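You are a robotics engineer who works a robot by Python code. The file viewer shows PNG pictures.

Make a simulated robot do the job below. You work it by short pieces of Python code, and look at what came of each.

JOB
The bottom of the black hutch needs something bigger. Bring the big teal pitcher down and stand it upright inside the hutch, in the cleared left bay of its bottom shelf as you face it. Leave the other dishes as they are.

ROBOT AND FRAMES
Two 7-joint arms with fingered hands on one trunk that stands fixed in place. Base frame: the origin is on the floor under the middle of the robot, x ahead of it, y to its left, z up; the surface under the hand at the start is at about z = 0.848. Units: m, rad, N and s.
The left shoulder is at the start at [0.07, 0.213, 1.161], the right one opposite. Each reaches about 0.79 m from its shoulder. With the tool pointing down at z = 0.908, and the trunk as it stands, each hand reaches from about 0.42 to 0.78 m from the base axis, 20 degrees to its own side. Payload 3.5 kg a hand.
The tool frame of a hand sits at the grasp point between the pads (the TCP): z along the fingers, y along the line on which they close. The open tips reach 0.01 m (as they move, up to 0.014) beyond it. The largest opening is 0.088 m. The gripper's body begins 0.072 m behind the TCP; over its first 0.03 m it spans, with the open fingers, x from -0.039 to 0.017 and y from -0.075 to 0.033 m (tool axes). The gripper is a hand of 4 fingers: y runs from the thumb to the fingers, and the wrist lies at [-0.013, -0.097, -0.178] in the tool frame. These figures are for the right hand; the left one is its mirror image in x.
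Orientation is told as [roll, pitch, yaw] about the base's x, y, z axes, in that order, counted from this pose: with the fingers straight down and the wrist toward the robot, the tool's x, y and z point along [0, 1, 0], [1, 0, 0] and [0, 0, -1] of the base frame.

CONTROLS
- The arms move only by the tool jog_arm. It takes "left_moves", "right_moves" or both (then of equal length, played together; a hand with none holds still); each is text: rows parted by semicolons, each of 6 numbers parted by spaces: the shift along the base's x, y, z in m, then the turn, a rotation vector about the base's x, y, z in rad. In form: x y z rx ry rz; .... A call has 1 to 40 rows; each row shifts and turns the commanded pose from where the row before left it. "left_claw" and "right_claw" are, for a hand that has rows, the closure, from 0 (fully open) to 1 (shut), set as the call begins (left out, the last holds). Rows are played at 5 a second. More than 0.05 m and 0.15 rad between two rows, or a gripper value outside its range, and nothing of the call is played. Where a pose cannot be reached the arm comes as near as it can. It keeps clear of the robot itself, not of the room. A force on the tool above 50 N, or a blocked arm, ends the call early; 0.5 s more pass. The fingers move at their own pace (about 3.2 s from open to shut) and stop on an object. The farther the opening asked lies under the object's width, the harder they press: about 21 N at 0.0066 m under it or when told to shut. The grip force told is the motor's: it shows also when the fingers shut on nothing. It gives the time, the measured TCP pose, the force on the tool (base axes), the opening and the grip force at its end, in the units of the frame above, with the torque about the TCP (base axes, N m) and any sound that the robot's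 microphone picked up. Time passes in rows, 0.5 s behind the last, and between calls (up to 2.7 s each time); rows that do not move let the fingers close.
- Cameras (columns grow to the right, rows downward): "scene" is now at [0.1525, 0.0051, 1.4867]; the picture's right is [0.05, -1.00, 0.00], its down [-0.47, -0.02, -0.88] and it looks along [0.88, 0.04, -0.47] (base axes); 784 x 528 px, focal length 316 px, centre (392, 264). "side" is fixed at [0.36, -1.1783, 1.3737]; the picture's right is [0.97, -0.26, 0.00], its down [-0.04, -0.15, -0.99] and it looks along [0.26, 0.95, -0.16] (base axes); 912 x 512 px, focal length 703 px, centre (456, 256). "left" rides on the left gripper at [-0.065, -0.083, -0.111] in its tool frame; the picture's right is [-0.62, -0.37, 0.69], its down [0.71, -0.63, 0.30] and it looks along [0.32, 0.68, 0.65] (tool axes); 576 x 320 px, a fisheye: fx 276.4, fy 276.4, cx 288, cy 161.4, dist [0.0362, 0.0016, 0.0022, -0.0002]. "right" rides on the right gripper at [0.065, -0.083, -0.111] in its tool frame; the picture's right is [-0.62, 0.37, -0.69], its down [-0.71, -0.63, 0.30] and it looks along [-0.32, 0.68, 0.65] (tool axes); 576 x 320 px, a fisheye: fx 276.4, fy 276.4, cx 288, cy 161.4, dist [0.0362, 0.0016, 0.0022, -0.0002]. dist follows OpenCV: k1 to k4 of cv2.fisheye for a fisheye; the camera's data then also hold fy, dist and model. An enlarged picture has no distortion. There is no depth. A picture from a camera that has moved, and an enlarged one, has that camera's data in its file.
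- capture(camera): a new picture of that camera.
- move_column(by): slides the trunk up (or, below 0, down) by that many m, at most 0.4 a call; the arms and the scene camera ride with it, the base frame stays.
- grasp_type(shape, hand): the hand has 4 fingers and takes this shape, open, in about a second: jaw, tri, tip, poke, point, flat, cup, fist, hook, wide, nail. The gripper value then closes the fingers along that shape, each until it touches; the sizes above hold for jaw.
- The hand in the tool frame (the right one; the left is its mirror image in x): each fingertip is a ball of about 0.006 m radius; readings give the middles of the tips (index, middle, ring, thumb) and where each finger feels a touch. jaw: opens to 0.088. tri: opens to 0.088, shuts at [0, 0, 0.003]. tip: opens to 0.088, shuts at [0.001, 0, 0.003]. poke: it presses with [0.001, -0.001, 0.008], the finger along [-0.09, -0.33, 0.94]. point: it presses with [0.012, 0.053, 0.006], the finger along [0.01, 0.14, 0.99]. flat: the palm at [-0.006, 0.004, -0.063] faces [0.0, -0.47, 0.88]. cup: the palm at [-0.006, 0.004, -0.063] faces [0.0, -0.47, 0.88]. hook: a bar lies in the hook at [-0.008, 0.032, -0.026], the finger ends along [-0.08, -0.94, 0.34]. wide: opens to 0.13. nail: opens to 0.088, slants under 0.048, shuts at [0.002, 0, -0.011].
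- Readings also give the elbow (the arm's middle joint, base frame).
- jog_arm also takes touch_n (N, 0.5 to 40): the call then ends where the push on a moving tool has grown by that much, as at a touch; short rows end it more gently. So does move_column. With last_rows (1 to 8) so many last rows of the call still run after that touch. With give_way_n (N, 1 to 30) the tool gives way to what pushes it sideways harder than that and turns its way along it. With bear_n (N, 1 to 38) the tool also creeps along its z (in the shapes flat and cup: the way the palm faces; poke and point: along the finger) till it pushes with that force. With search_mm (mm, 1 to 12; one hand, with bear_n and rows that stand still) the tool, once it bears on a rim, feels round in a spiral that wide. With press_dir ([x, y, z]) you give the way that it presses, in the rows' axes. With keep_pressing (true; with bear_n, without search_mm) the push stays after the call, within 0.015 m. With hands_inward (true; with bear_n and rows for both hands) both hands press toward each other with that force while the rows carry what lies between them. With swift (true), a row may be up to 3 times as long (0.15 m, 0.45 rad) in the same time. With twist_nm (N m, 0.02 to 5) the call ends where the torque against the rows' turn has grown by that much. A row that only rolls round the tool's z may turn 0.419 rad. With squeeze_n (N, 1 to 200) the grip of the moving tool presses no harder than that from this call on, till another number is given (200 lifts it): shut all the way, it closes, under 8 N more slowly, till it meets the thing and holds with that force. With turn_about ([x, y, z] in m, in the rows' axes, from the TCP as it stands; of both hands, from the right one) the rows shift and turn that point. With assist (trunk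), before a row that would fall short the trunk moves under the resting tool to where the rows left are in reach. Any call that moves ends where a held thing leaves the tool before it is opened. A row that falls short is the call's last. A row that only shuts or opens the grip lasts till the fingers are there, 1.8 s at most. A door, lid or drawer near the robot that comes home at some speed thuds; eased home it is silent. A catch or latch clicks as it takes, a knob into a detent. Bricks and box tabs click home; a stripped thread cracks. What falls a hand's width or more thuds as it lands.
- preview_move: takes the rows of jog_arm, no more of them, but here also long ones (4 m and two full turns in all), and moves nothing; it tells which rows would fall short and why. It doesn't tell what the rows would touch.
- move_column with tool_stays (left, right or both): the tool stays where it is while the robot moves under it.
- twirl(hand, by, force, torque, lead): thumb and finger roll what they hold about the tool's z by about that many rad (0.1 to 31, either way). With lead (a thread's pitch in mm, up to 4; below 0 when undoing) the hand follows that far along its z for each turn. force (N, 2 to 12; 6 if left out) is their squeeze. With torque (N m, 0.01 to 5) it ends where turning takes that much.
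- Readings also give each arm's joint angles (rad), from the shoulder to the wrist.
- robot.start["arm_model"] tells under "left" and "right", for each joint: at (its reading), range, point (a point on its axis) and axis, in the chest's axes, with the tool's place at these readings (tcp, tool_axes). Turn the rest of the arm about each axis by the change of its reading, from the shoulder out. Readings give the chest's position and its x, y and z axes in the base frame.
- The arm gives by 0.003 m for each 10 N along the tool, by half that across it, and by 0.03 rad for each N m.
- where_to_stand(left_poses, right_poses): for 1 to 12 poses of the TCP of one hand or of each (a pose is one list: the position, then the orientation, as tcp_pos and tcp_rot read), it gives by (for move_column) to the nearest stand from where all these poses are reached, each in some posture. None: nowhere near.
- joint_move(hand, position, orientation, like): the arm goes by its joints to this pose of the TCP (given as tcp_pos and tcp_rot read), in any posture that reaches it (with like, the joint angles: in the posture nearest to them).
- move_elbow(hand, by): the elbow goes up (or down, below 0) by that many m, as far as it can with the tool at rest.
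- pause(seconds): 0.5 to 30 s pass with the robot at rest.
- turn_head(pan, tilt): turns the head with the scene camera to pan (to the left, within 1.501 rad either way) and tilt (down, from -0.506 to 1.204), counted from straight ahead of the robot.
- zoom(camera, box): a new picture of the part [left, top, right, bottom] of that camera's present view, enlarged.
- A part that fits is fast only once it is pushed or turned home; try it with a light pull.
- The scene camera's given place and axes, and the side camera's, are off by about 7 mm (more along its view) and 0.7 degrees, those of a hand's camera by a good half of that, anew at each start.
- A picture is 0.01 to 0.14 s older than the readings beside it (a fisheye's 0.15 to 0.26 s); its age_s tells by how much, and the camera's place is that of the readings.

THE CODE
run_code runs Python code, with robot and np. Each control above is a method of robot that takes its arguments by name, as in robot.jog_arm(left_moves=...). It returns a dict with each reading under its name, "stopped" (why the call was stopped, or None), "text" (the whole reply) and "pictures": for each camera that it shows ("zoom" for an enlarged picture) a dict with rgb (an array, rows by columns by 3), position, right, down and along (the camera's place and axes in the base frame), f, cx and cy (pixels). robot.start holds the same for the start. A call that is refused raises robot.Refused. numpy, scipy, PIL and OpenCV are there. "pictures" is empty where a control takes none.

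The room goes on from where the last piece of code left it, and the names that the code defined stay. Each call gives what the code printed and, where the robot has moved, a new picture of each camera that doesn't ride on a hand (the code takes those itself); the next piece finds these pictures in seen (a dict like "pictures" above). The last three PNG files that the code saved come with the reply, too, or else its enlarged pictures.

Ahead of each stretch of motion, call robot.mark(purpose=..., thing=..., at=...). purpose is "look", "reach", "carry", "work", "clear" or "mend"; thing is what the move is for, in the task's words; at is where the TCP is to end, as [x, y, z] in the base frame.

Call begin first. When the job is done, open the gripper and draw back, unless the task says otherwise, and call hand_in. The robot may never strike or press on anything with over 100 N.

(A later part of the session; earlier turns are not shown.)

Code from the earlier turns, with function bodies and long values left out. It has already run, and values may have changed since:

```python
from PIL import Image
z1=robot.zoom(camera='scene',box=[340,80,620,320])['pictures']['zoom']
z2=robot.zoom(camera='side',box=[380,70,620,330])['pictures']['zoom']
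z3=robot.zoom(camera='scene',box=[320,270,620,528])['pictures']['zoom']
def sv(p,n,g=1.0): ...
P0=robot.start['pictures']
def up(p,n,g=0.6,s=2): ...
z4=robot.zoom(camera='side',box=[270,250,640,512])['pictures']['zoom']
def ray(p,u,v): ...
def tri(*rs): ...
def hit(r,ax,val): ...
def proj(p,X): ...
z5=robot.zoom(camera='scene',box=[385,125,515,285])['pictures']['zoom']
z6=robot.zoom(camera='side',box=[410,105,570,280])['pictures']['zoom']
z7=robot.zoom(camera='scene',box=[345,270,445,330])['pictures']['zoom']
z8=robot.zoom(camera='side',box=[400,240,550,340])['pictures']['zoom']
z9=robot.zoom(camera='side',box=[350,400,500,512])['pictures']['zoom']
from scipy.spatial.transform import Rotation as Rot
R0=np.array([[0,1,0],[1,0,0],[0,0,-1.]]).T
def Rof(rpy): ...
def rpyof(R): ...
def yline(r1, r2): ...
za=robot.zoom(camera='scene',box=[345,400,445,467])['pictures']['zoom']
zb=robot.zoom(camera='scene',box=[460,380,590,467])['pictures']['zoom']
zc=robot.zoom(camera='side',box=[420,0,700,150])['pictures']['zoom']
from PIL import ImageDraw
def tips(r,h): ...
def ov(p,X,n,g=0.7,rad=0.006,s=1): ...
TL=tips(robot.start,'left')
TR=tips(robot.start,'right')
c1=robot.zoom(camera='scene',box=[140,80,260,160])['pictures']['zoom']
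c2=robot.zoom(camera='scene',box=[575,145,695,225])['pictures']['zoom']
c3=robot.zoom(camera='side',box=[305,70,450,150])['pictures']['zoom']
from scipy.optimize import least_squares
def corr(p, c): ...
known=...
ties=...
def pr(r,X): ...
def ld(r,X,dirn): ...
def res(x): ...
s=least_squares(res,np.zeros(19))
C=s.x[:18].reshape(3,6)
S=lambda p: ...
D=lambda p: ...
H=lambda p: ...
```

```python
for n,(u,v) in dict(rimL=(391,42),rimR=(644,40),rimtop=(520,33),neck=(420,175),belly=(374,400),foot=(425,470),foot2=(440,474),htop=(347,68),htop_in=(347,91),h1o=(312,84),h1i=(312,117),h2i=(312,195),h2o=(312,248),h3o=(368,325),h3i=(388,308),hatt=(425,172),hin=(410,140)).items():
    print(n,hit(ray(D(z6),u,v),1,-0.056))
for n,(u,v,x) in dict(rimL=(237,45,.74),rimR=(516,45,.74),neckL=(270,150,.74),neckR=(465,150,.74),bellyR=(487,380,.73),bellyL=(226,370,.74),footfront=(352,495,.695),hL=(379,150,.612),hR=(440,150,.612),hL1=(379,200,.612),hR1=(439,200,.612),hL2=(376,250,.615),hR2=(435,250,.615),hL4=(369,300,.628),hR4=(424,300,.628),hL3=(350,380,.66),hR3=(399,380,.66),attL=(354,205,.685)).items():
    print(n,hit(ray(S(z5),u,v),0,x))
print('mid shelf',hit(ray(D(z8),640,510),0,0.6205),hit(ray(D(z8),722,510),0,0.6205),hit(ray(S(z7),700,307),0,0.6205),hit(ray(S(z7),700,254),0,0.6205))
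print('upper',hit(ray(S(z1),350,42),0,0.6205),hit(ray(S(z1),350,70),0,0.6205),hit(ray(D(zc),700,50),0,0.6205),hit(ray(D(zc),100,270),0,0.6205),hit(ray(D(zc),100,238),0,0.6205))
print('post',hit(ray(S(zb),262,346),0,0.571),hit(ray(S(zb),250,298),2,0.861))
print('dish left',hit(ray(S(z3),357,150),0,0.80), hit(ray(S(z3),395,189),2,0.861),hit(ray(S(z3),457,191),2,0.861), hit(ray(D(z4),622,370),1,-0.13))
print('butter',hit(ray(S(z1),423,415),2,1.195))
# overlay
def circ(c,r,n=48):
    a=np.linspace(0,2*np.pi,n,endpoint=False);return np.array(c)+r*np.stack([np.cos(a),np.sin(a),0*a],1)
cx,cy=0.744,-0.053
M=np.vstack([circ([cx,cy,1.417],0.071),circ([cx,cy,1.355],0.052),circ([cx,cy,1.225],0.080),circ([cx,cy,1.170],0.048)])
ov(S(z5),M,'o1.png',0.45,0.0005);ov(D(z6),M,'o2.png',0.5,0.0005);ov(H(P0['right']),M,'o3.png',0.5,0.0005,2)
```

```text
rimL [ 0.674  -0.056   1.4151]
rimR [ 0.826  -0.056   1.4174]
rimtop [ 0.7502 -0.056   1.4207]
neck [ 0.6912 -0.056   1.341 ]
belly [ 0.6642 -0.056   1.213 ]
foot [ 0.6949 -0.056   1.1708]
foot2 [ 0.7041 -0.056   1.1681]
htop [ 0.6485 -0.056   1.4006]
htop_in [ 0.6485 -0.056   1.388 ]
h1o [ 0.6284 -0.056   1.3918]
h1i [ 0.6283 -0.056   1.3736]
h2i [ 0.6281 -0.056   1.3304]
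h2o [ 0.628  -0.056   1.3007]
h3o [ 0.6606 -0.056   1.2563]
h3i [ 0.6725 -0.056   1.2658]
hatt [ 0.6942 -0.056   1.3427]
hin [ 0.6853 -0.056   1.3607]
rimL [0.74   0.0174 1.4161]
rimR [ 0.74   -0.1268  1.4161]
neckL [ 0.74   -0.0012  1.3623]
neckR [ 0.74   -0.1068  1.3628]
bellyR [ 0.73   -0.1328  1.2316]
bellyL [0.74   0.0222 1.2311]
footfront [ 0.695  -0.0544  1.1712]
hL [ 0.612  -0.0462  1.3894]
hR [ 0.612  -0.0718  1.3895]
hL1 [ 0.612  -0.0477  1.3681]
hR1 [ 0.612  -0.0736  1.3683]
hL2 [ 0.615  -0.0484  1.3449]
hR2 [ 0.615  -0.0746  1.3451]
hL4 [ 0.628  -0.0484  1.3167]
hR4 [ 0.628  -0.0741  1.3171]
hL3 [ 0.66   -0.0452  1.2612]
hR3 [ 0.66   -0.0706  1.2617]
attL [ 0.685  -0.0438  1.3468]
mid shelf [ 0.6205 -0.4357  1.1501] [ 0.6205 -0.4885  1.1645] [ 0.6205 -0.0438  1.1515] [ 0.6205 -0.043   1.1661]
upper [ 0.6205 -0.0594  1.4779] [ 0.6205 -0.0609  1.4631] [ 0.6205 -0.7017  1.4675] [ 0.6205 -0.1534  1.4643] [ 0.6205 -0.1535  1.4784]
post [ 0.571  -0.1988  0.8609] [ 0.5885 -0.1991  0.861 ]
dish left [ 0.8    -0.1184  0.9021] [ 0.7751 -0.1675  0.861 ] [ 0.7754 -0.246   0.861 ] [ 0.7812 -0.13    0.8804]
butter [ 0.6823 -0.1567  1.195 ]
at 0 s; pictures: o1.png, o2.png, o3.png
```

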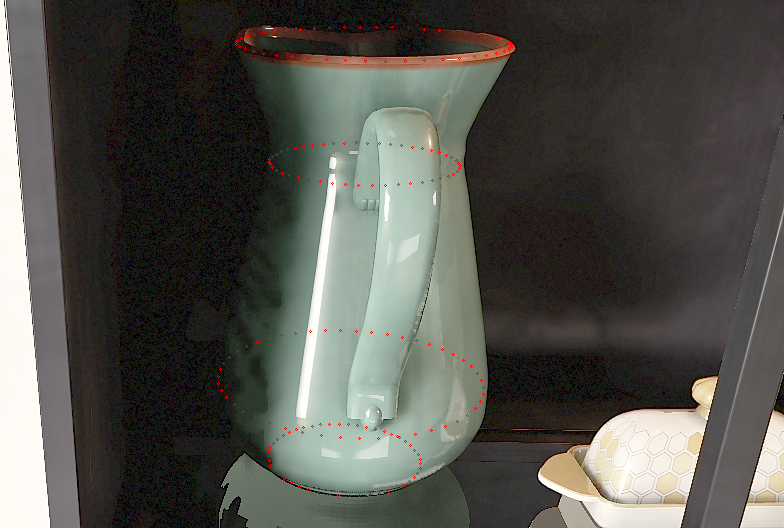

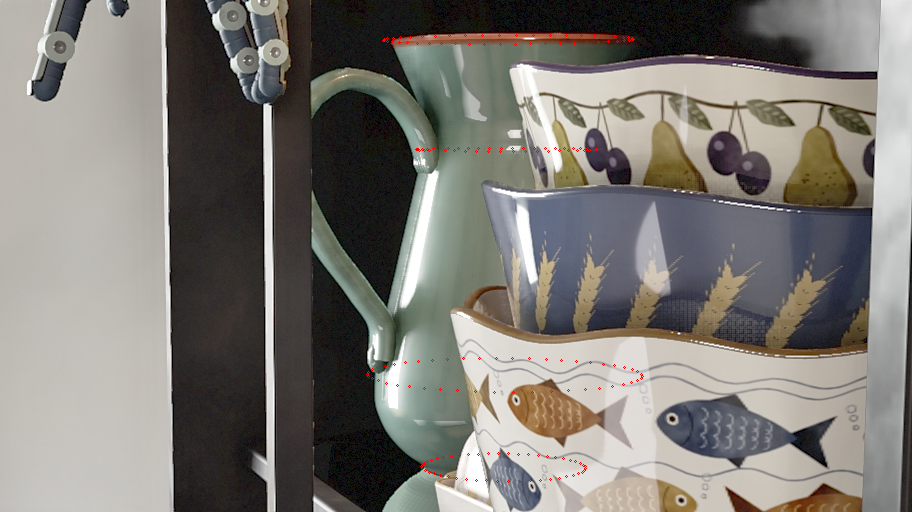

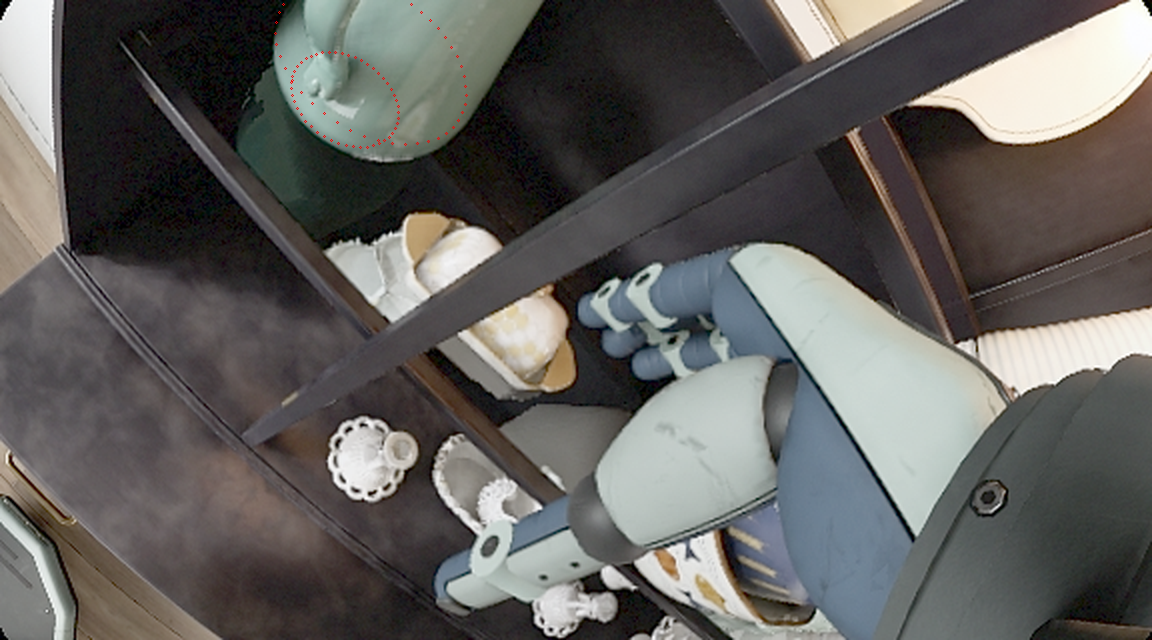

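```python
w1=robot.zoom(camera='side',box=[230,0,450,145])['pictures']['zoom']
w2=robot.zoom(camera='scene',box=[580,0,784,160])['pictures']['zoom']
sv(w1,'w1.png',0.5);sv(w2,'w2.png',0.5)
d1=robot.zoom(camera='scene',box=[440,298,545,372])['pictures']['zoom']
d2=robot.zoom(camera='side',box=[510,378,640,490])['pictures']['zoom']
a=np.hstack([d1['rgb'][:512],d2['rgb']]);sv(a,'d.png',1.0)
Rr=Rof(robot.start['right_tcp_rot']);pr_=np.array(robot.start['right_tcp_pos'])
W=np.array([[-0.013,-0.097,-0.178],[-0.013,-0.064,-0.134],[-0.013,-0.045,-0.109],[0.065,-0.083,-0.111],[-0.006,0.004,-0.063]])@Rr.T+pr_
print(proj(D(w1),W),proj(S(w2),W),w1['f'],w2['f'])
```

```text
[[349.648  -37.6621]
 [446.4342  94.9659]
 [500.6808 168.3834]
 [380.529  186.0813]
 [632.2369 302.2896]] [[1059.6895 -258.0646]
 [ 722.1473   99.2751]
 [ 588.5751  239.7942]
 [ 365.2585  222.2083]
 [ 350.8751  425.4705]] 2483.6 1041.7
at 0 s; pictures: w1.png, w2.png, d.png
```

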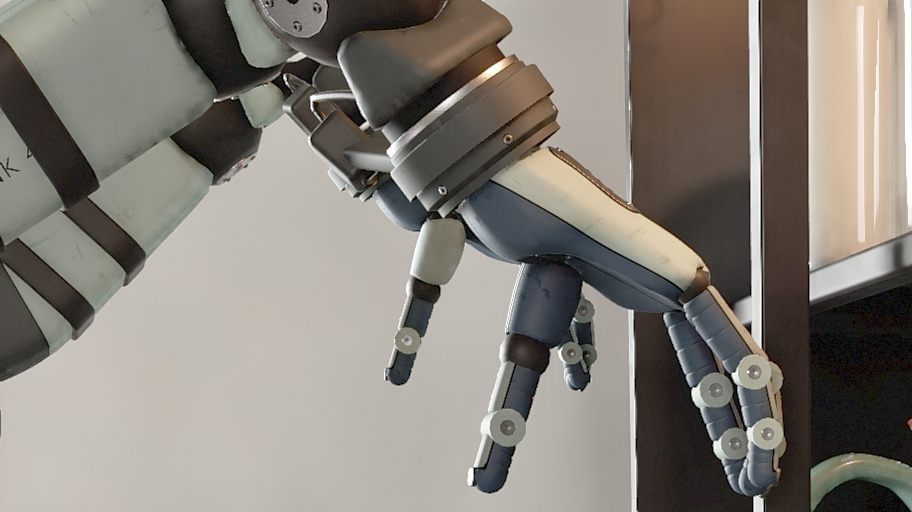

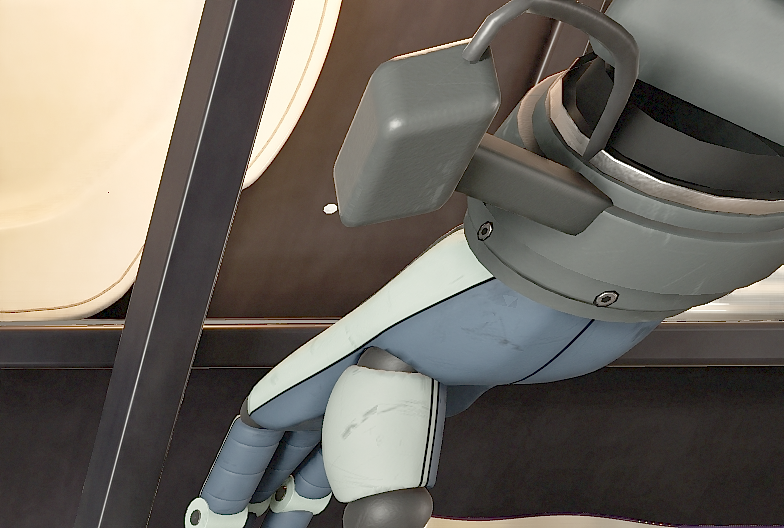

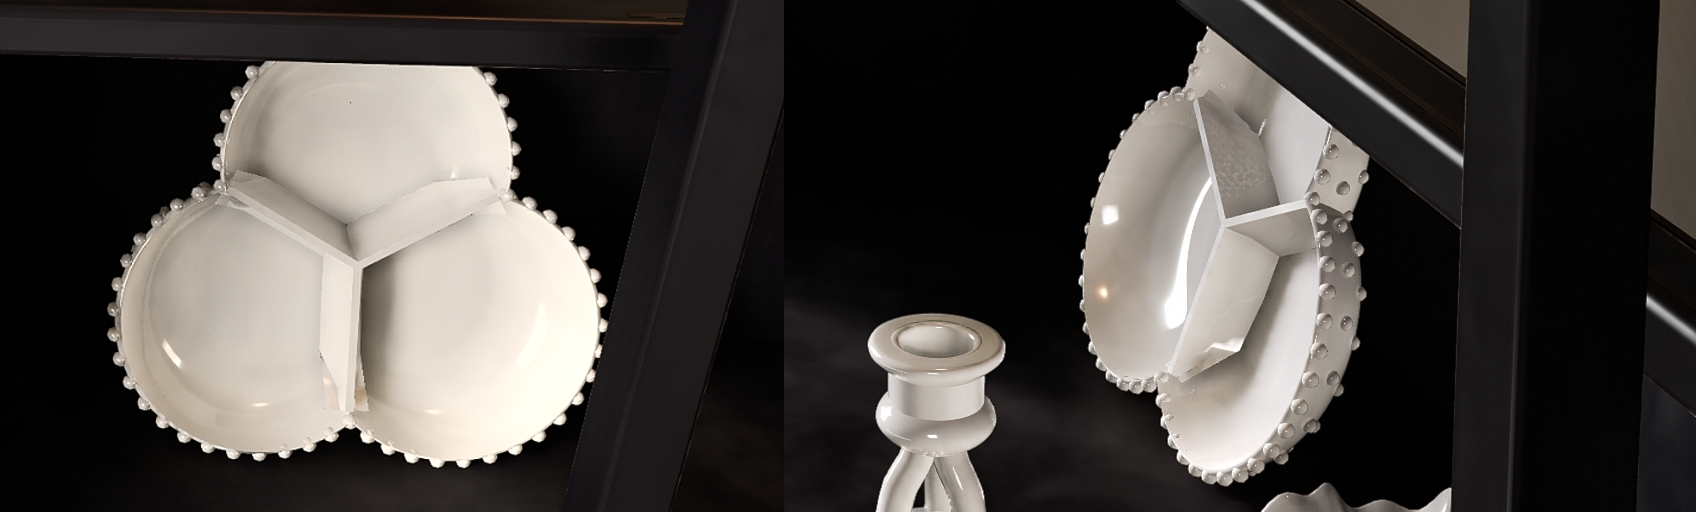

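```python
A=[tri(ray(S(d1),*a),ray(D(d2),b[0]-784,b[1])) for a,b in [((358,263),(1226,221)),((226,188),(1192,98)),((501,197),(1308,204)),((350,411),(1170,372))]]
for a in A: print(a)
Q=np.array([a[0] for a in A]);c=Q.mean(0);n=np.linalg.svd(Q-c)[2][2];print(n)
def hp(r,c,n): o,d=r;return o+d*((c-o)@n)/(d@n)
dish=np.array([hp(ray(S(d1),u,v),c,n) for u,v in [(108,310),(125,385),(180,441),(260,461),(140,235),(213,150),(250,68)]]);print(dish)
prof={}
for nme,(u,v) in dict(fl_back=(561,130),fl_back2=(553,92),fl_back3=(535,64),fl_palm=(432,218),fl_palm2=(388,150),w_back=(512,25),w_palm=(338,52),back1=(575,155),back2=(640,208),mcp=(708,270),mcpc=(695,290),pip=(753,372),dip=(766,433),tip=(762,472),palm=(650,312),heel=(500,260)).items():
    X=hit(ray(D(w1),u,v),1,pr_[1]-0.013);t=Rr.T@(X-pr_);prof[nme]=t;print(nme,t,'along',round(t[1]*.883+t[2]*.47,4),'normal',round(-t[1]*.47+t[2]*.883,4))
AM=robot.start['arm_model']
def fk(h,q,chest=np.array([0.0031,0.0005,1.1602])):
    m=AM[h];R=np.eye(3);t=np.zeros(3);pts=[]
    for i in range(7):
        p=np.array(m['point'][i]);a=np.array(m['axis'][i]);a/=np.linalg.norm(a)
        pts.append(R@p+t)
        Ri=Rot.from_rotvec(a*(q[i]-m['at'][i])).as_matrix()
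        t=R@(p-Ri@p)+t;R=R@Ri
    return R@np.array(m['tcp'])+t+chest,R@np.array(m['tool_axes']).T,np.array(pts)+chest
def Rhand(h,yaw,pitch=0):
    # index up; yaw = heading of the tool z
    z=np.array([np.cos(yaw),np.sin(yaw),0]);x=np.array([0,0,1. if h=='right' else -1.]);y=np.cross(z,x)
    return Rot.from_rotvec([0,pitch,0]).as_matrix()@np.stack([x,y,z],1)
def pose(h,cen,toe=0,gap=0,pitch=0):
    sg=1 if h=='left' else -1
    R=Rhand(h,-sg*(np.radians(28)+toe),pitch)
    pad=np.array([sg*0.009,0.074,-0.026])
    return np.array(cen)+[0,sg*(0.054+gap),0]-R@pad,R
L=[];Rt=[]
for cen in ([.745,-.054,1.355],[.51,-.054,1.375],[.51,-.05,1.065],[.72,-.05,1.049]):
    for h,l in(('left',L),('right',Rt)):
        p,R=pose(h,cen);l.append(list(p)+list(rpyof(R)))
print(np.array(L),np.array(Rt))
print(robot.where_to_stand(left_poses=L,right_poses=Rt)['text'])
```

```text
(array([ 0.8043, -0.2063,  0.9315]), [0.0005, 0.0005])
(array([ 0.8122, -0.1571,  0.9577]), [0.0004, 0.0004])
(array([ 0.8117, -0.2554,  0.9569]), [0.0001, 0.0001])
(array([ 0.7846, -0.2064,  0.8782]), [0.0005, 0.0005])
[-0.9449  0.002   0.3275]
[[ 0.7966 -0.1167  0.9115]
 [ 0.7871 -0.1242  0.8842]
 [ 0.7801 -0.1453  0.8641]
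 [ 0.7778 -0.1749  0.8577]
 [ 0.8062 -0.1271  0.9392]
 [ 0.817  -0.1518  0.9705]
 [ 0.8272 -0.1635  1.    ]]
fl_back [-0.0131 -0.0227 -0.1233] along -0.078 normal -0.0982
fl_back2 [-0.0131 -0.0254 -0.1366] along -0.0866 normal -0.1087
fl_back3 [-0.0131 -0.0318 -0.1461] along -0.0967 normal -0.1141
fl_palm [-0.0131 -0.0702 -0.0906] along -0.1046 normal -0.047
fl_palm2 [-0.0131 -0.0853 -0.1139] along -0.1289 normal -0.0605
w_back [-0.0132 -0.0398 -0.1594] along -0.1101 normal -0.122
w_palm [-0.0131 -0.102  -0.1471] along -0.1592 normal -0.082
back1 [-0.0131 -0.0177 -0.1147] along -0.0695 normal -0.0929
back2 [-0.0131  0.0062 -0.0965] along -0.0399 normal -0.0882
mcp [-0.0131  0.0317 -0.0748] along -0.0072 normal -0.0809
mcpc [-0.0131  0.0267 -0.0674] along -0.0081 normal -0.072
pip [-0.013   0.0487 -0.0376] along 0.0253 normal -0.0561
dip [-0.013   0.0536 -0.015 ] along 0.0403 normal -0.0384
tip [-0.013   0.052  -0.0003] along 0.0458 normal -0.0247
palm [-0.0131  0.0095 -0.059 ] along -0.0193 normal -0.0565
heel [-0.0131 -0.0459 -0.0764] along -0.0764 normal -0.0459
[[ 0.7332 -0.0775  1.364  -1.5708  0.      1.0821]
 [ 0.4982 -0.0775  1.384  -1.5708  0.      1.0821]
 [ 0.4982 -0.0735  1.074  -1.5708  0.      1.0821]
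 [ 0.7082 -0.0735  1.058  -1.5708  0.      1.0821]] [[ 0.7332 -0.0305  1.364   1.5708  0.     -1.0821]
 [ 0.4982 -0.0305  1.384   1.5708  0.     -1.0821]
 [ 0.4982 -0.0265  1.074   1.5708  0.     -1.0821]
 [ 0.7082 -0.0265  1.058   1.5708  0.     -1.0821]]
by: None
at 0 s; pictures: scene, side
```

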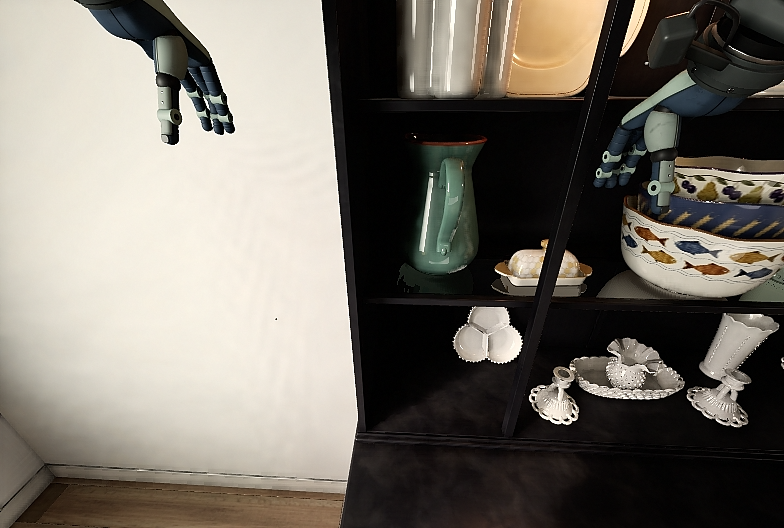

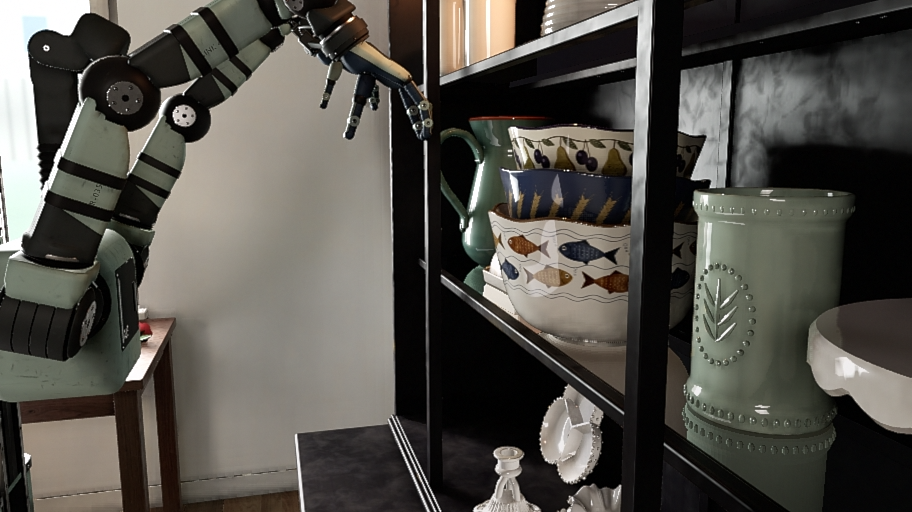

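```python
def pose(h,cen,toe=0,gap=0,pitch=0):
    sg=1 if h=='left' else -1
    R=Rhand(h,-sg*(np.radians(62)+toe),pitch)
    pad=np.array([sg*0.009,0.074,-0.026])
    return np.array(cen)+[0,sg*(0.054+gap),0]-R@pad,R
L=[];Rt=[]
for cen in ([.745,-.054,1.355],[.51,-.054,1.375],[.51,-.05,1.065],[.72,-.05,1.049]):
    for h,l in(('left',L),('right',Rt)):
        p,R=pose(h,cen);l.append([float(x) for x in list(p)+list(rpyof(R))])
print(np.array(L),np.array(Rt))
print(robot.where_to_stand(left_poses=L,right_poses=Rt)['text'])
print(robot.where_to_stand(left_poses=L)['text'],robot.where_to_stand(right_poses=Rt)['text'])
def rows_of(poses):
    out=[]
    for (p0,Ra),(p1,Rb) in zip(poses[:-1],poses[1:]):
        out.append(np.r_[p1-p0,Rot.from_matrix(Rb@Ra.T).as_rotvec()])
    return np.array(out)
def txt(rows): return '; '.join(' '.join('%.5f'%x for x in r) for r in rows)
cur={h:(np.array(robot.start[h+'_tcp_pos']),Rof(robot.start[h+'_tcp_rot'])) for h in('left','right')}
PL={}
for h in cur:
    PL[h]=[cur[h],pose(h,[.51,-.054,1.355],gap=0.06),pose(h,[.56,-.054,1.355],gap=0.04),pose(h,[.745,-.054,1.355],gap=.0),pose(h,[.51,-.054,1.375]),pose(h,[.51,-.05,1.065]),pose(h,[.72,-.05,1.049])]
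r=robot.preview_move(left_moves=txt(rows_of(PL['left'])),right_moves=txt(rows_of(PL['right'])));print(r['text']);print([k for k in r])
def ik(h,p,R,q0,dz=0):
    rg=np.array(AM[h]['range'])
    def f(q):
        a,B,_=fk(h,q,np.array([0.0031,0.0005,1.1602+dz]));return np.r_[(a-p)*10,Rot.from_matrix(B@R.T).as_rotvec()*3,0.02*(q-q0)]
    s=least_squares(f,np.clip(q0,rg[:,0]+1e-3,rg[:,1]-1e-3),bounds=(rg[:,0],rg[:,1]));return s.x,np.linalg.norm(s.fun[:6])
def interp(a,b,t): return a[0]+(b[0]-a[0])*t, Rot.from_rotvec(Rot.from_matrix(b[1]@a[1].T).as_rotvec()*t).as_matrix()@a[1]
for h in cur:
    q=np.array(robot.start[h+'_joint angles'])
    for a,b in zip(PL[h][:-1],PL[h][1:]):
        for t in np.linspace(0.1,1,10): q,e=ik(h,*interp(a,b,t),q)
        pts=fk(h,q)[2];print(h,np.round(q,2),round(e,3),'elbow',pts[3],'j5',pts[4],'j6',pts[5])
```

```text
[[ 0.6919 -0.0577  1.364  -1.5708  0.      0.4887]
 [ 0.4569 -0.0577  1.384  -1.5708  0.      0.4887]
 [ 0.4569 -0.0537  1.074  -1.5708  0.      0.4887]
 [ 0.6669 -0.0537  1.058  -1.5708  0.      0.4887]] [[ 0.6919 -0.0503  1.364   1.5708  0.     -0.4887]
 [ 0.4569 -0.0503  1.384   1.5708  0.     -0.4887]
 [ 0.4569 -0.0463  1.074   1.5708  0.     -0.4887]
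 [ 0.6669 -0.0463  1.058   1.5708  0.     -0.4887]]
by: 0.0
by: 0.0 by: 0.1
left hand would fall short: row 5, 6 (row 5: the arm would meet the robot's body; short by 0.092 m and 0.0 rad; another posture of the arm reaches the last pose; with assist the robot looks for a place from which the rows are in reach)
right hand would fall short: row 5 (row 5: joint 4 at its end (1 is at the shoulder); short by 0.178 m and 0.0 rad; another posture of the arm reaches the last pose; with assist the robot looks for a place from which the rows are in reach)
left fingertips at the last pose, as now bent (base frame): [[0.71, -0.032, 1.062], [0.711, -0.032, 1.048], [0.71, -0.03, 1.034], [0.622, -0.078, 1.058]]
right fingertips at the last pose, as now bent (base frame): [[0.709, -0.069, 1.063], [0.711, -0.068, 1.049], [0.709, -0.071, 1.035], [0.621, -0.023, 1.058]]
['stopped', 'text', 'left hand would fall short', 'right hand would fall short', 'left fingertips at the last pose, as now bent (base frame)', 'right fingertips at the last pose, as now bent (base frame)', 'pictures']
left [ 2.97 -0.4  -0.42  2.2  -1.33  0.75  1.13] 0.857 elbow [0.1431 0.1089 1.4283] j5 [0.3071 0.2252 1.3309] j6 [0.3425 0.1754 1.2921]
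left [ 2.97 -0.4  -0.22  1.92 -0.84  0.66  1.55] 0.675 elbow [0.1446 0.1037 1.4258] j5 [0.3494 0.1666 1.3626] j6 [0.399  0.1338 1.3214]
left [ 2.58 -0.19  0.25  1.21 -0.13  0.23  1.57] 0.0 elbow [0.2471 0.1507 1.3899] j5 [0.4591 0.0835 1.3679] j6 [0.5228 0.0537 1.3514]
left [2.97 0.31 1.06 2.08 0.66 0.43 1.52] 0.0 elbow [0.1332 0.2805 1.4424] j5 [0.2291 0.0828 1.4019] j6 [0.2879 0.0537 1.3714]
left [ 2.32 -0.4   0.71  2.24  1.47  1.27  2.76] 0.325 elbow [0.2783 0.0806 1.3246] j5 [0.2644 0.0104 1.1129] j6 [0.3107 0.0589 1.0859]
left [ 2.11 -0.4   0.05  1.5  -0.12  1.01  1.63] 0.0 elbow [0.3176 0.0976 1.2754] j5 [0.4615 0.0709 1.1065] j6 [0.4978 0.0577 1.0454]
right [2.8  1.06 1.17 2.3  0.7  0.35 0.95] 0.0 elbow [ 0.1358 -0.4571  1.3146] j5 [ 0.2327 -0.2638  1.3719] j6 [ 0.288  -0.2219  1.3514]
right [2.67 0.93 1.14 2.15 0.56 0.4  0.86] 0.0 elbow [ 0.1698 -0.4335  1.3311] j5 [ 0.2855 -0.2468  1.373 ] j6 [ 0.338  -0.2019  1.3514]
right [2.29 0.5  1.09 1.35 0.22 0.2  0.63] 0.0 elbow [ 0.2829 -0.3304  1.3297] j5 [ 0.4636 -0.2023  1.3599] j6 [ 0.523  -0.1619  1.3514]
right [2.8  0.81 1.23 2.23 0.76 0.4  1.15] 0.0 elbow [ 0.1533 -0.4075  1.3677] j5 [ 0.2326 -0.2006  1.3973] j6 [ 0.288  -0.1619  1.3714]
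right [ 1.23  0.84  1.15  2.48 -1.22  0.81 -1.1 ] 0.0 elbow [ 0.2705 -0.4144  1.0775] j5 [ 0.2527 -0.2005  1.0148] j6 [ 0.288  -0.1578  1.0614]
right [ 1.47  0.66  1.24  1.61 -0.44  0.51 -0.1 ] 0.0 elbow [ 0.3184 -0.3708  1.1273] j5 [ 0.4556 -0.2164  1.0418] j6 [ 0.498  -0.1579  1.0453]
at 0 s; pictures: scene, side
```

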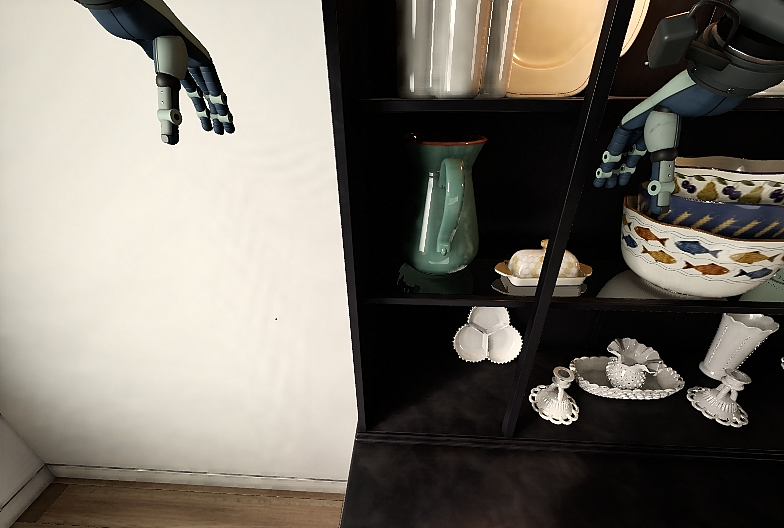

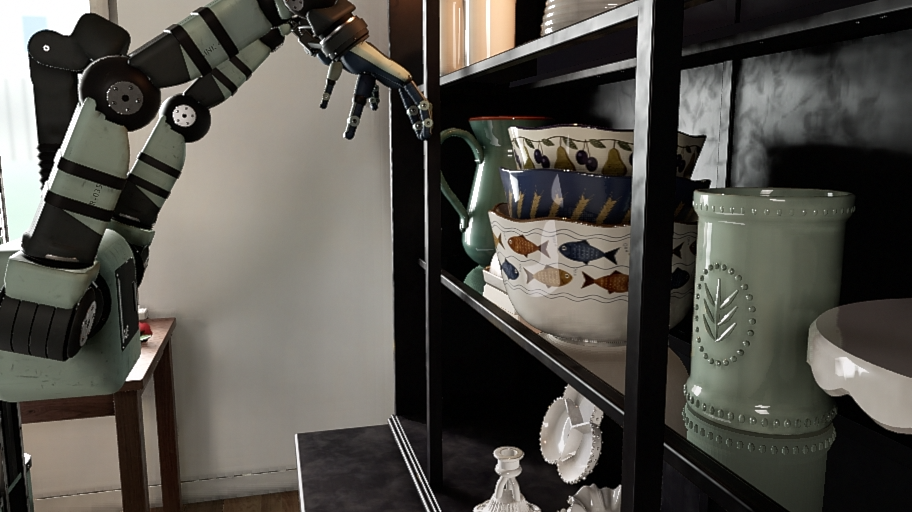

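```python
def ss(t): t=np.clip(t,0,1);return t*t*(3-2*t)
def handpts(h):
    sg=1 if h=='right' else -1;P=[]
    for x in(0.009,-0.009,-0.027):
        for y,z in[(0.0267,-0.0674),(0.0487,-0.0376),(0.0536,-0.015),(0.05,0.002)]: P.append([sg*x,y,z,0.009])
    P+=[[0,-0.05,0,0.008],[sg*-0.013,-0.05,-0.113,0.031],[sg*-0.013,-0.066,-0.14,0.036],[sg*-0.013,-0.097,-0.178,0.045],[sg*0.07,-0.09,-0.122,0.022]]
    return np.array(P)
BOX=dict(post=([0.571,-0.217,0.86],[0.589,-0.199,2]),wall=([0.571,0.083,0.85],[0.9,0.101,2]),mid=([0.62,-1.2,1.150],[0.9,0.083,1.167]),upper=([0.62,-1.2,1.463],[0.9,0.083,1.479]),bottom=([0.56,-1.2,0.5],[0.9,0.1,0.861]),counter=([0.39,-1.2,0.5],[0.9,0.1,0.848]))
def clear(P,pose_):
    X=P[:,:3]@pose_[1].T+pose_[0];o={}
    for k,(lo,hi) in BOX.items(): o[k]=float((np.linalg.norm(X-np.clip(X,lo,hi),axis=1)-P[:,3]).min())
    k=min(o,key=o.get);return k,round(o[k],4)
N=18;PATH={};W1={}
for h in cur:
    W1[h]=pose(h,[.52,-.054,1.355],gap=0.05);ps=[]
    for t in np.linspace(0,1,N+1):
        s_=ss((t-0.08)/0.92) if h=='right' else ss(t)
        p,R=interp(cur[h],W1[h],s_)
        if h=='right': p[0]=cur[h][0][0]+(W1[h][0][0]-cur[h][0][0])*(1-(1-t)**3)
        ps.append((p,R))
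    PATH[h]=ps;rw=rows_of(ps);print(h,np.linalg.norm(rw[:,:3],axis=1).max(),np.linalg.norm(rw[:,3:],axis=1).max(),[clear(handpts(h),p) for p in ps])
ex={h:PATH[h]+[pose(h,[.58,-.054,1.355],gap=0.01),pose(h,[.745,-.054,1.355]),pose(h,[.745,-.054,1.375]),pose(h,[.62,-.054,1.375]),pose(h,[.505,-.054,1.375]),pose(h,[.72,-.05,1.375]),pose(h,[.72,-.05,1.355]),pose(h,[.50,-.05,1.355],gap=0.01)] for h in cur}
print(robot.preview_move(left_moves=txt(rows_of(ex['left'])),right_moves=txt(rows_of(ex['right'])))['text'])
```

```text
left 0.021278822769181874 0.13537750899066825 [('wall', 0.1103), ('wall', 0.1086), ('wall', 0.1031), ('wall', 0.0947), ('wall', 0.0838), ('wall', 0.0712), ('wall', 0.0576), ('wall', 0.0441), ('wall', 0.0324), ('wall', 0.0256), ('wall', 0.0269), ('wall', 0.0312), ('wall', 0.0377), ('wall', 0.0446), ('wall', 0.0516), ('wall', 0.0595), ('wall', 0.0667), ('wall', 0.0717), ('wall', 0.0735)]
right 0.012365368108364564 0.14745223072469502 [('post', 0.0007), ('post', 0.0061), ('post', 0.0116), ('post', 0.0164), ('post', 0.0208), ('post', 0.0252), ('post', 0.0292), ('post', 0.0329), ('post', 0.0365), ('post', 0.0406), ('post', 0.0446), ('post', 0.0489), ('post', 0.0529), ('post', 0.0581), ('post', 0.0639), ('post', 0.0696), ('post', 0.0744), ('post', 0.0776), ('post', 0.0788)]
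every row is in reach
left fingertips at the last pose, as now bent (base frame): [[0.49, -0.022, 1.369], [0.491, -0.022, 1.355], [0.489, -0.019, 1.341], [0.402, -0.067, 1.364]]
right fingertips at the last pose, as now bent (base frame): [[0.489, -0.078, 1.369], [0.49, -0.078, 1.355], [0.489, -0.081, 1.341], [0.401, -0.033, 1.364]]
at 0 s; pictures: scene, side
```

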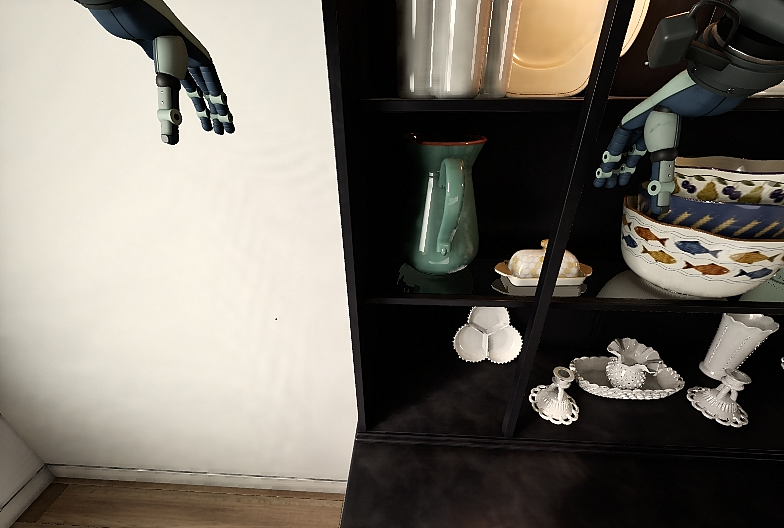

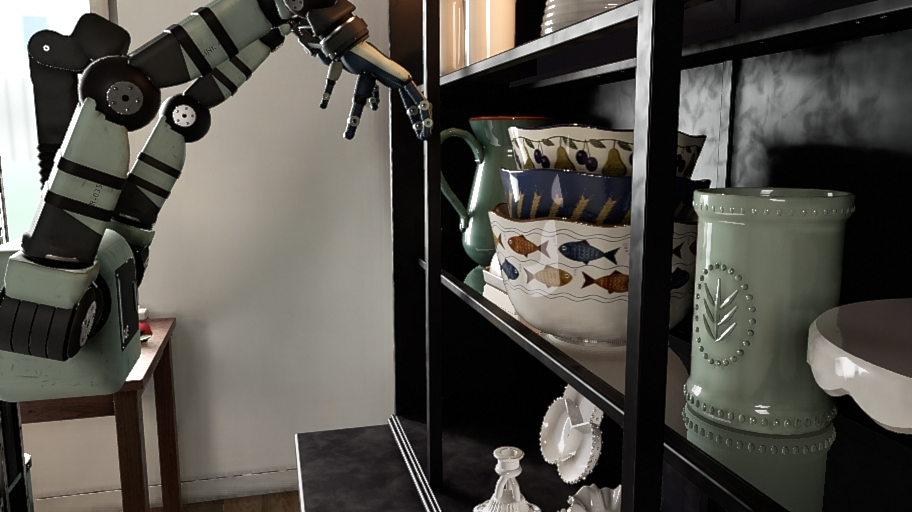

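```python
fl=lambda a:[round(float(x),4) for x in a]
robot.mark(purpose='reach',thing='big teal pitcher',at=fl(pose('right',[.745,-.054,1.355])[0]))
r=robot.jog_arm(left_moves=txt(rows_of(PATH['left'])),right_moves=txt(rows_of(PATH['right'])));print(r['text'])
if not r['stopped']:
    robot.grasp_type(shape='flat',hand='left');r=robot.grasp_type(shape='flat',hand='right');print(r['text'])
```

```text
t: 5.8
left_tcp_pos: [0.4662, -0.0076, 1.3637]
left_tcp_rot: [-1.572, 0.006, 0.489]
left_force: [-0.5, 0.1, 0.6]
left_ft_torque: [-0.04, 0.02, 0.0]
left_finger_gap: 0.0875
left_grasp_force: 0.0
left_shape: jaw
left_fingertips: [[-0.005, 0.0489, 0.0018], [0.0087, 0.0506, 0.0038], [0.0231, 0.0498, 0.0], [-0.0005, -0.0502, 0.0011]]
left_joint angles: [2.51, 0.628, 1.541, 2.187, 1.012, 0.572, 1.251]
left_elbow: [0.2216, 0.3651, 1.3655]
right_tcp_pos: [0.4635, -0.1001, 1.3647]
right_tcp_rot: [1.566, -0.002, -0.493]
right_force: [-0.2, 0.1, 0.0]
right_ft_torque: [-0.03, 0.02, 0.01]
right_finger_gap: 0.0876
right_grasp_force: 0.0
right_shape: jaw
right_fingertips: [[0.0054, 0.0493, 0.0021], [-0.0092, 0.0498, 0.0033], [-0.023, 0.0505, 0.0003], [-0.0002, -0.0505, 0.0015]]
right_joint angles: [2.571, 1.042, 1.456, 2.285, 0.838, 0.393, 0.949]
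right_elbow: [0.167, -0.4531, 1.3069]
left joints allow a turn about the tool's z of: [0.349, -2.967]
right joints allow a turn about the tool's z of: [3.142, -4.189]
trunk travel left (down, up): [-0.724, 0.116]
chest position: [0.0035, -0.0018, 1.1616]
chest axes: [[1.0, 0.0, -0.0021], [0.0, 1.0, 0.0004], [0.0021, -0.0004, 1.0]]
head pan, tilt: [0.049, 0.485]
t: 7.6
left_tcp_pos: [0.4663, -0.0077, 1.3637]
left_tcp_rot: [-1.572, 0.005, 0.489]
left_force: [-0.7, -0.6, 0.4]
left_ft_torque: [-0.01, -0.04, 0.0]
left_finger_gap: 0.0001
left_grasp_force: 0.0
left_shape: flat
left_fingertips: [[-0.0104, 0.0811, -0.0204], [0.0094, 0.0873, -0.0129], [0.0274, 0.0817, -0.0199], [-0.0342, 0.0473, -0.0387]]
left_joint angles: [2.51, 0.628, 1.541, 2.187, 1.012, 0.572, 1.251]
left_elbow: [0.2216, 0.3651, 1.3655]
right_tcp_pos: [0.4638, -0.1005, 1.3646]
right_tcp_rot: [1.565, 0.0, -0.493]
right_force: [0.4, 1.4, -0.1]
right_ft_torque: [-0.01, 0.01, 0.02]
right_finger_gap: 0.0807
right_grasp_force: 0.0
right_shape: flat
right_fingertips: [[0.0106, 0.0788, -0.0181], [-0.0088, 0.0878, -0.015], [-0.0272, 0.0802, -0.0179], [0.0405, 0.0428, -0.0366]]
right_joint angles: [2.569, 1.042, 1.456, 2.283, 0.838, 0.393, 0.949]
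right_elbow: [0.1687, -0.4514, 1.3056]
trunk travel left (down, up): [-0.724, 0.116]
chest position: [0.0036, -0.0019, 1.1616]
chest axes: [[1.0, 0.0, -0.0022], [0.0, 1.0, 0.0005], [0.0022, -0.0005, 1.0]]
head pan, tilt: [0.049, 0.485]
at 8 s; pictures: scene, side
```

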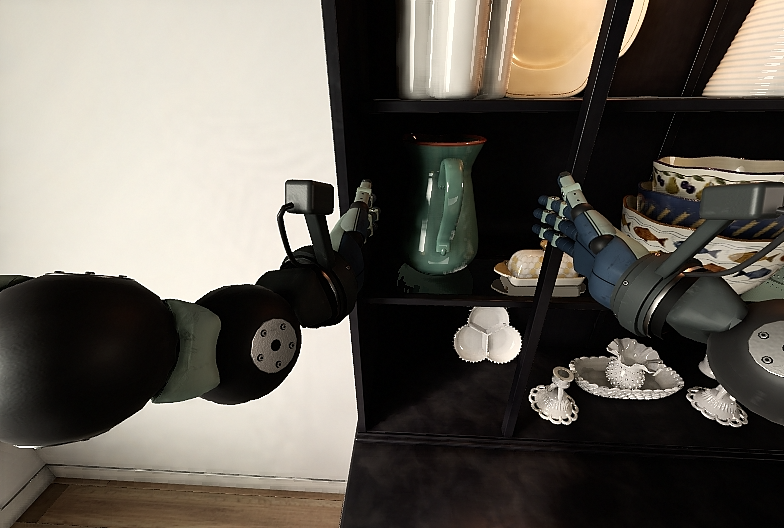

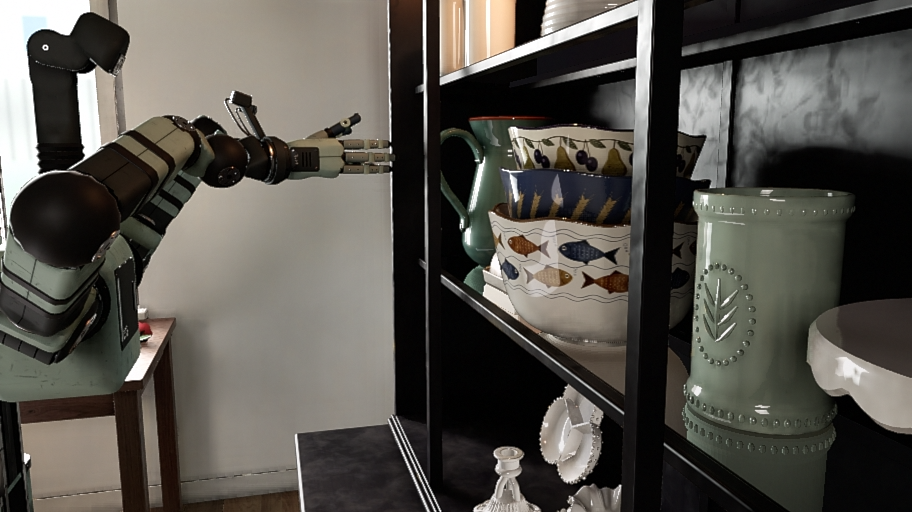

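```python
a=robot.capture(camera='left');print(a['text']);hl=a['pictures']['left'];hr=robot.capture(camera='right')['pictures']['right']
E=np.vstack([np.linspace([0.571,0.083,1.1],[0.571,0.083,1.5],20),np.linspace([0.571,-0.199,1.1],[0.571,-0.199,1.5],20)])
cx,cy=0.745,-0.054
M=np.vstack([circ([cx,cy,1.417],0.070),circ([cx,cy,1.36],0.052),circ([cx,cy,1.215],0.080)])
ov(hl,np.vstack([M,E]),'l.png',0.5,0.0005,2);ov(H(hr),np.vstack([M,E]),'r.png',0.5,0.0005,2)
q1=robot.zoom(camera='scene',box=[180,150,500,420])['pictures']['zoom'];sv(q1,'q1.png',0.45)
```

```text
taken
at 8 s; pictures: l.png, r.png, q1.png
```

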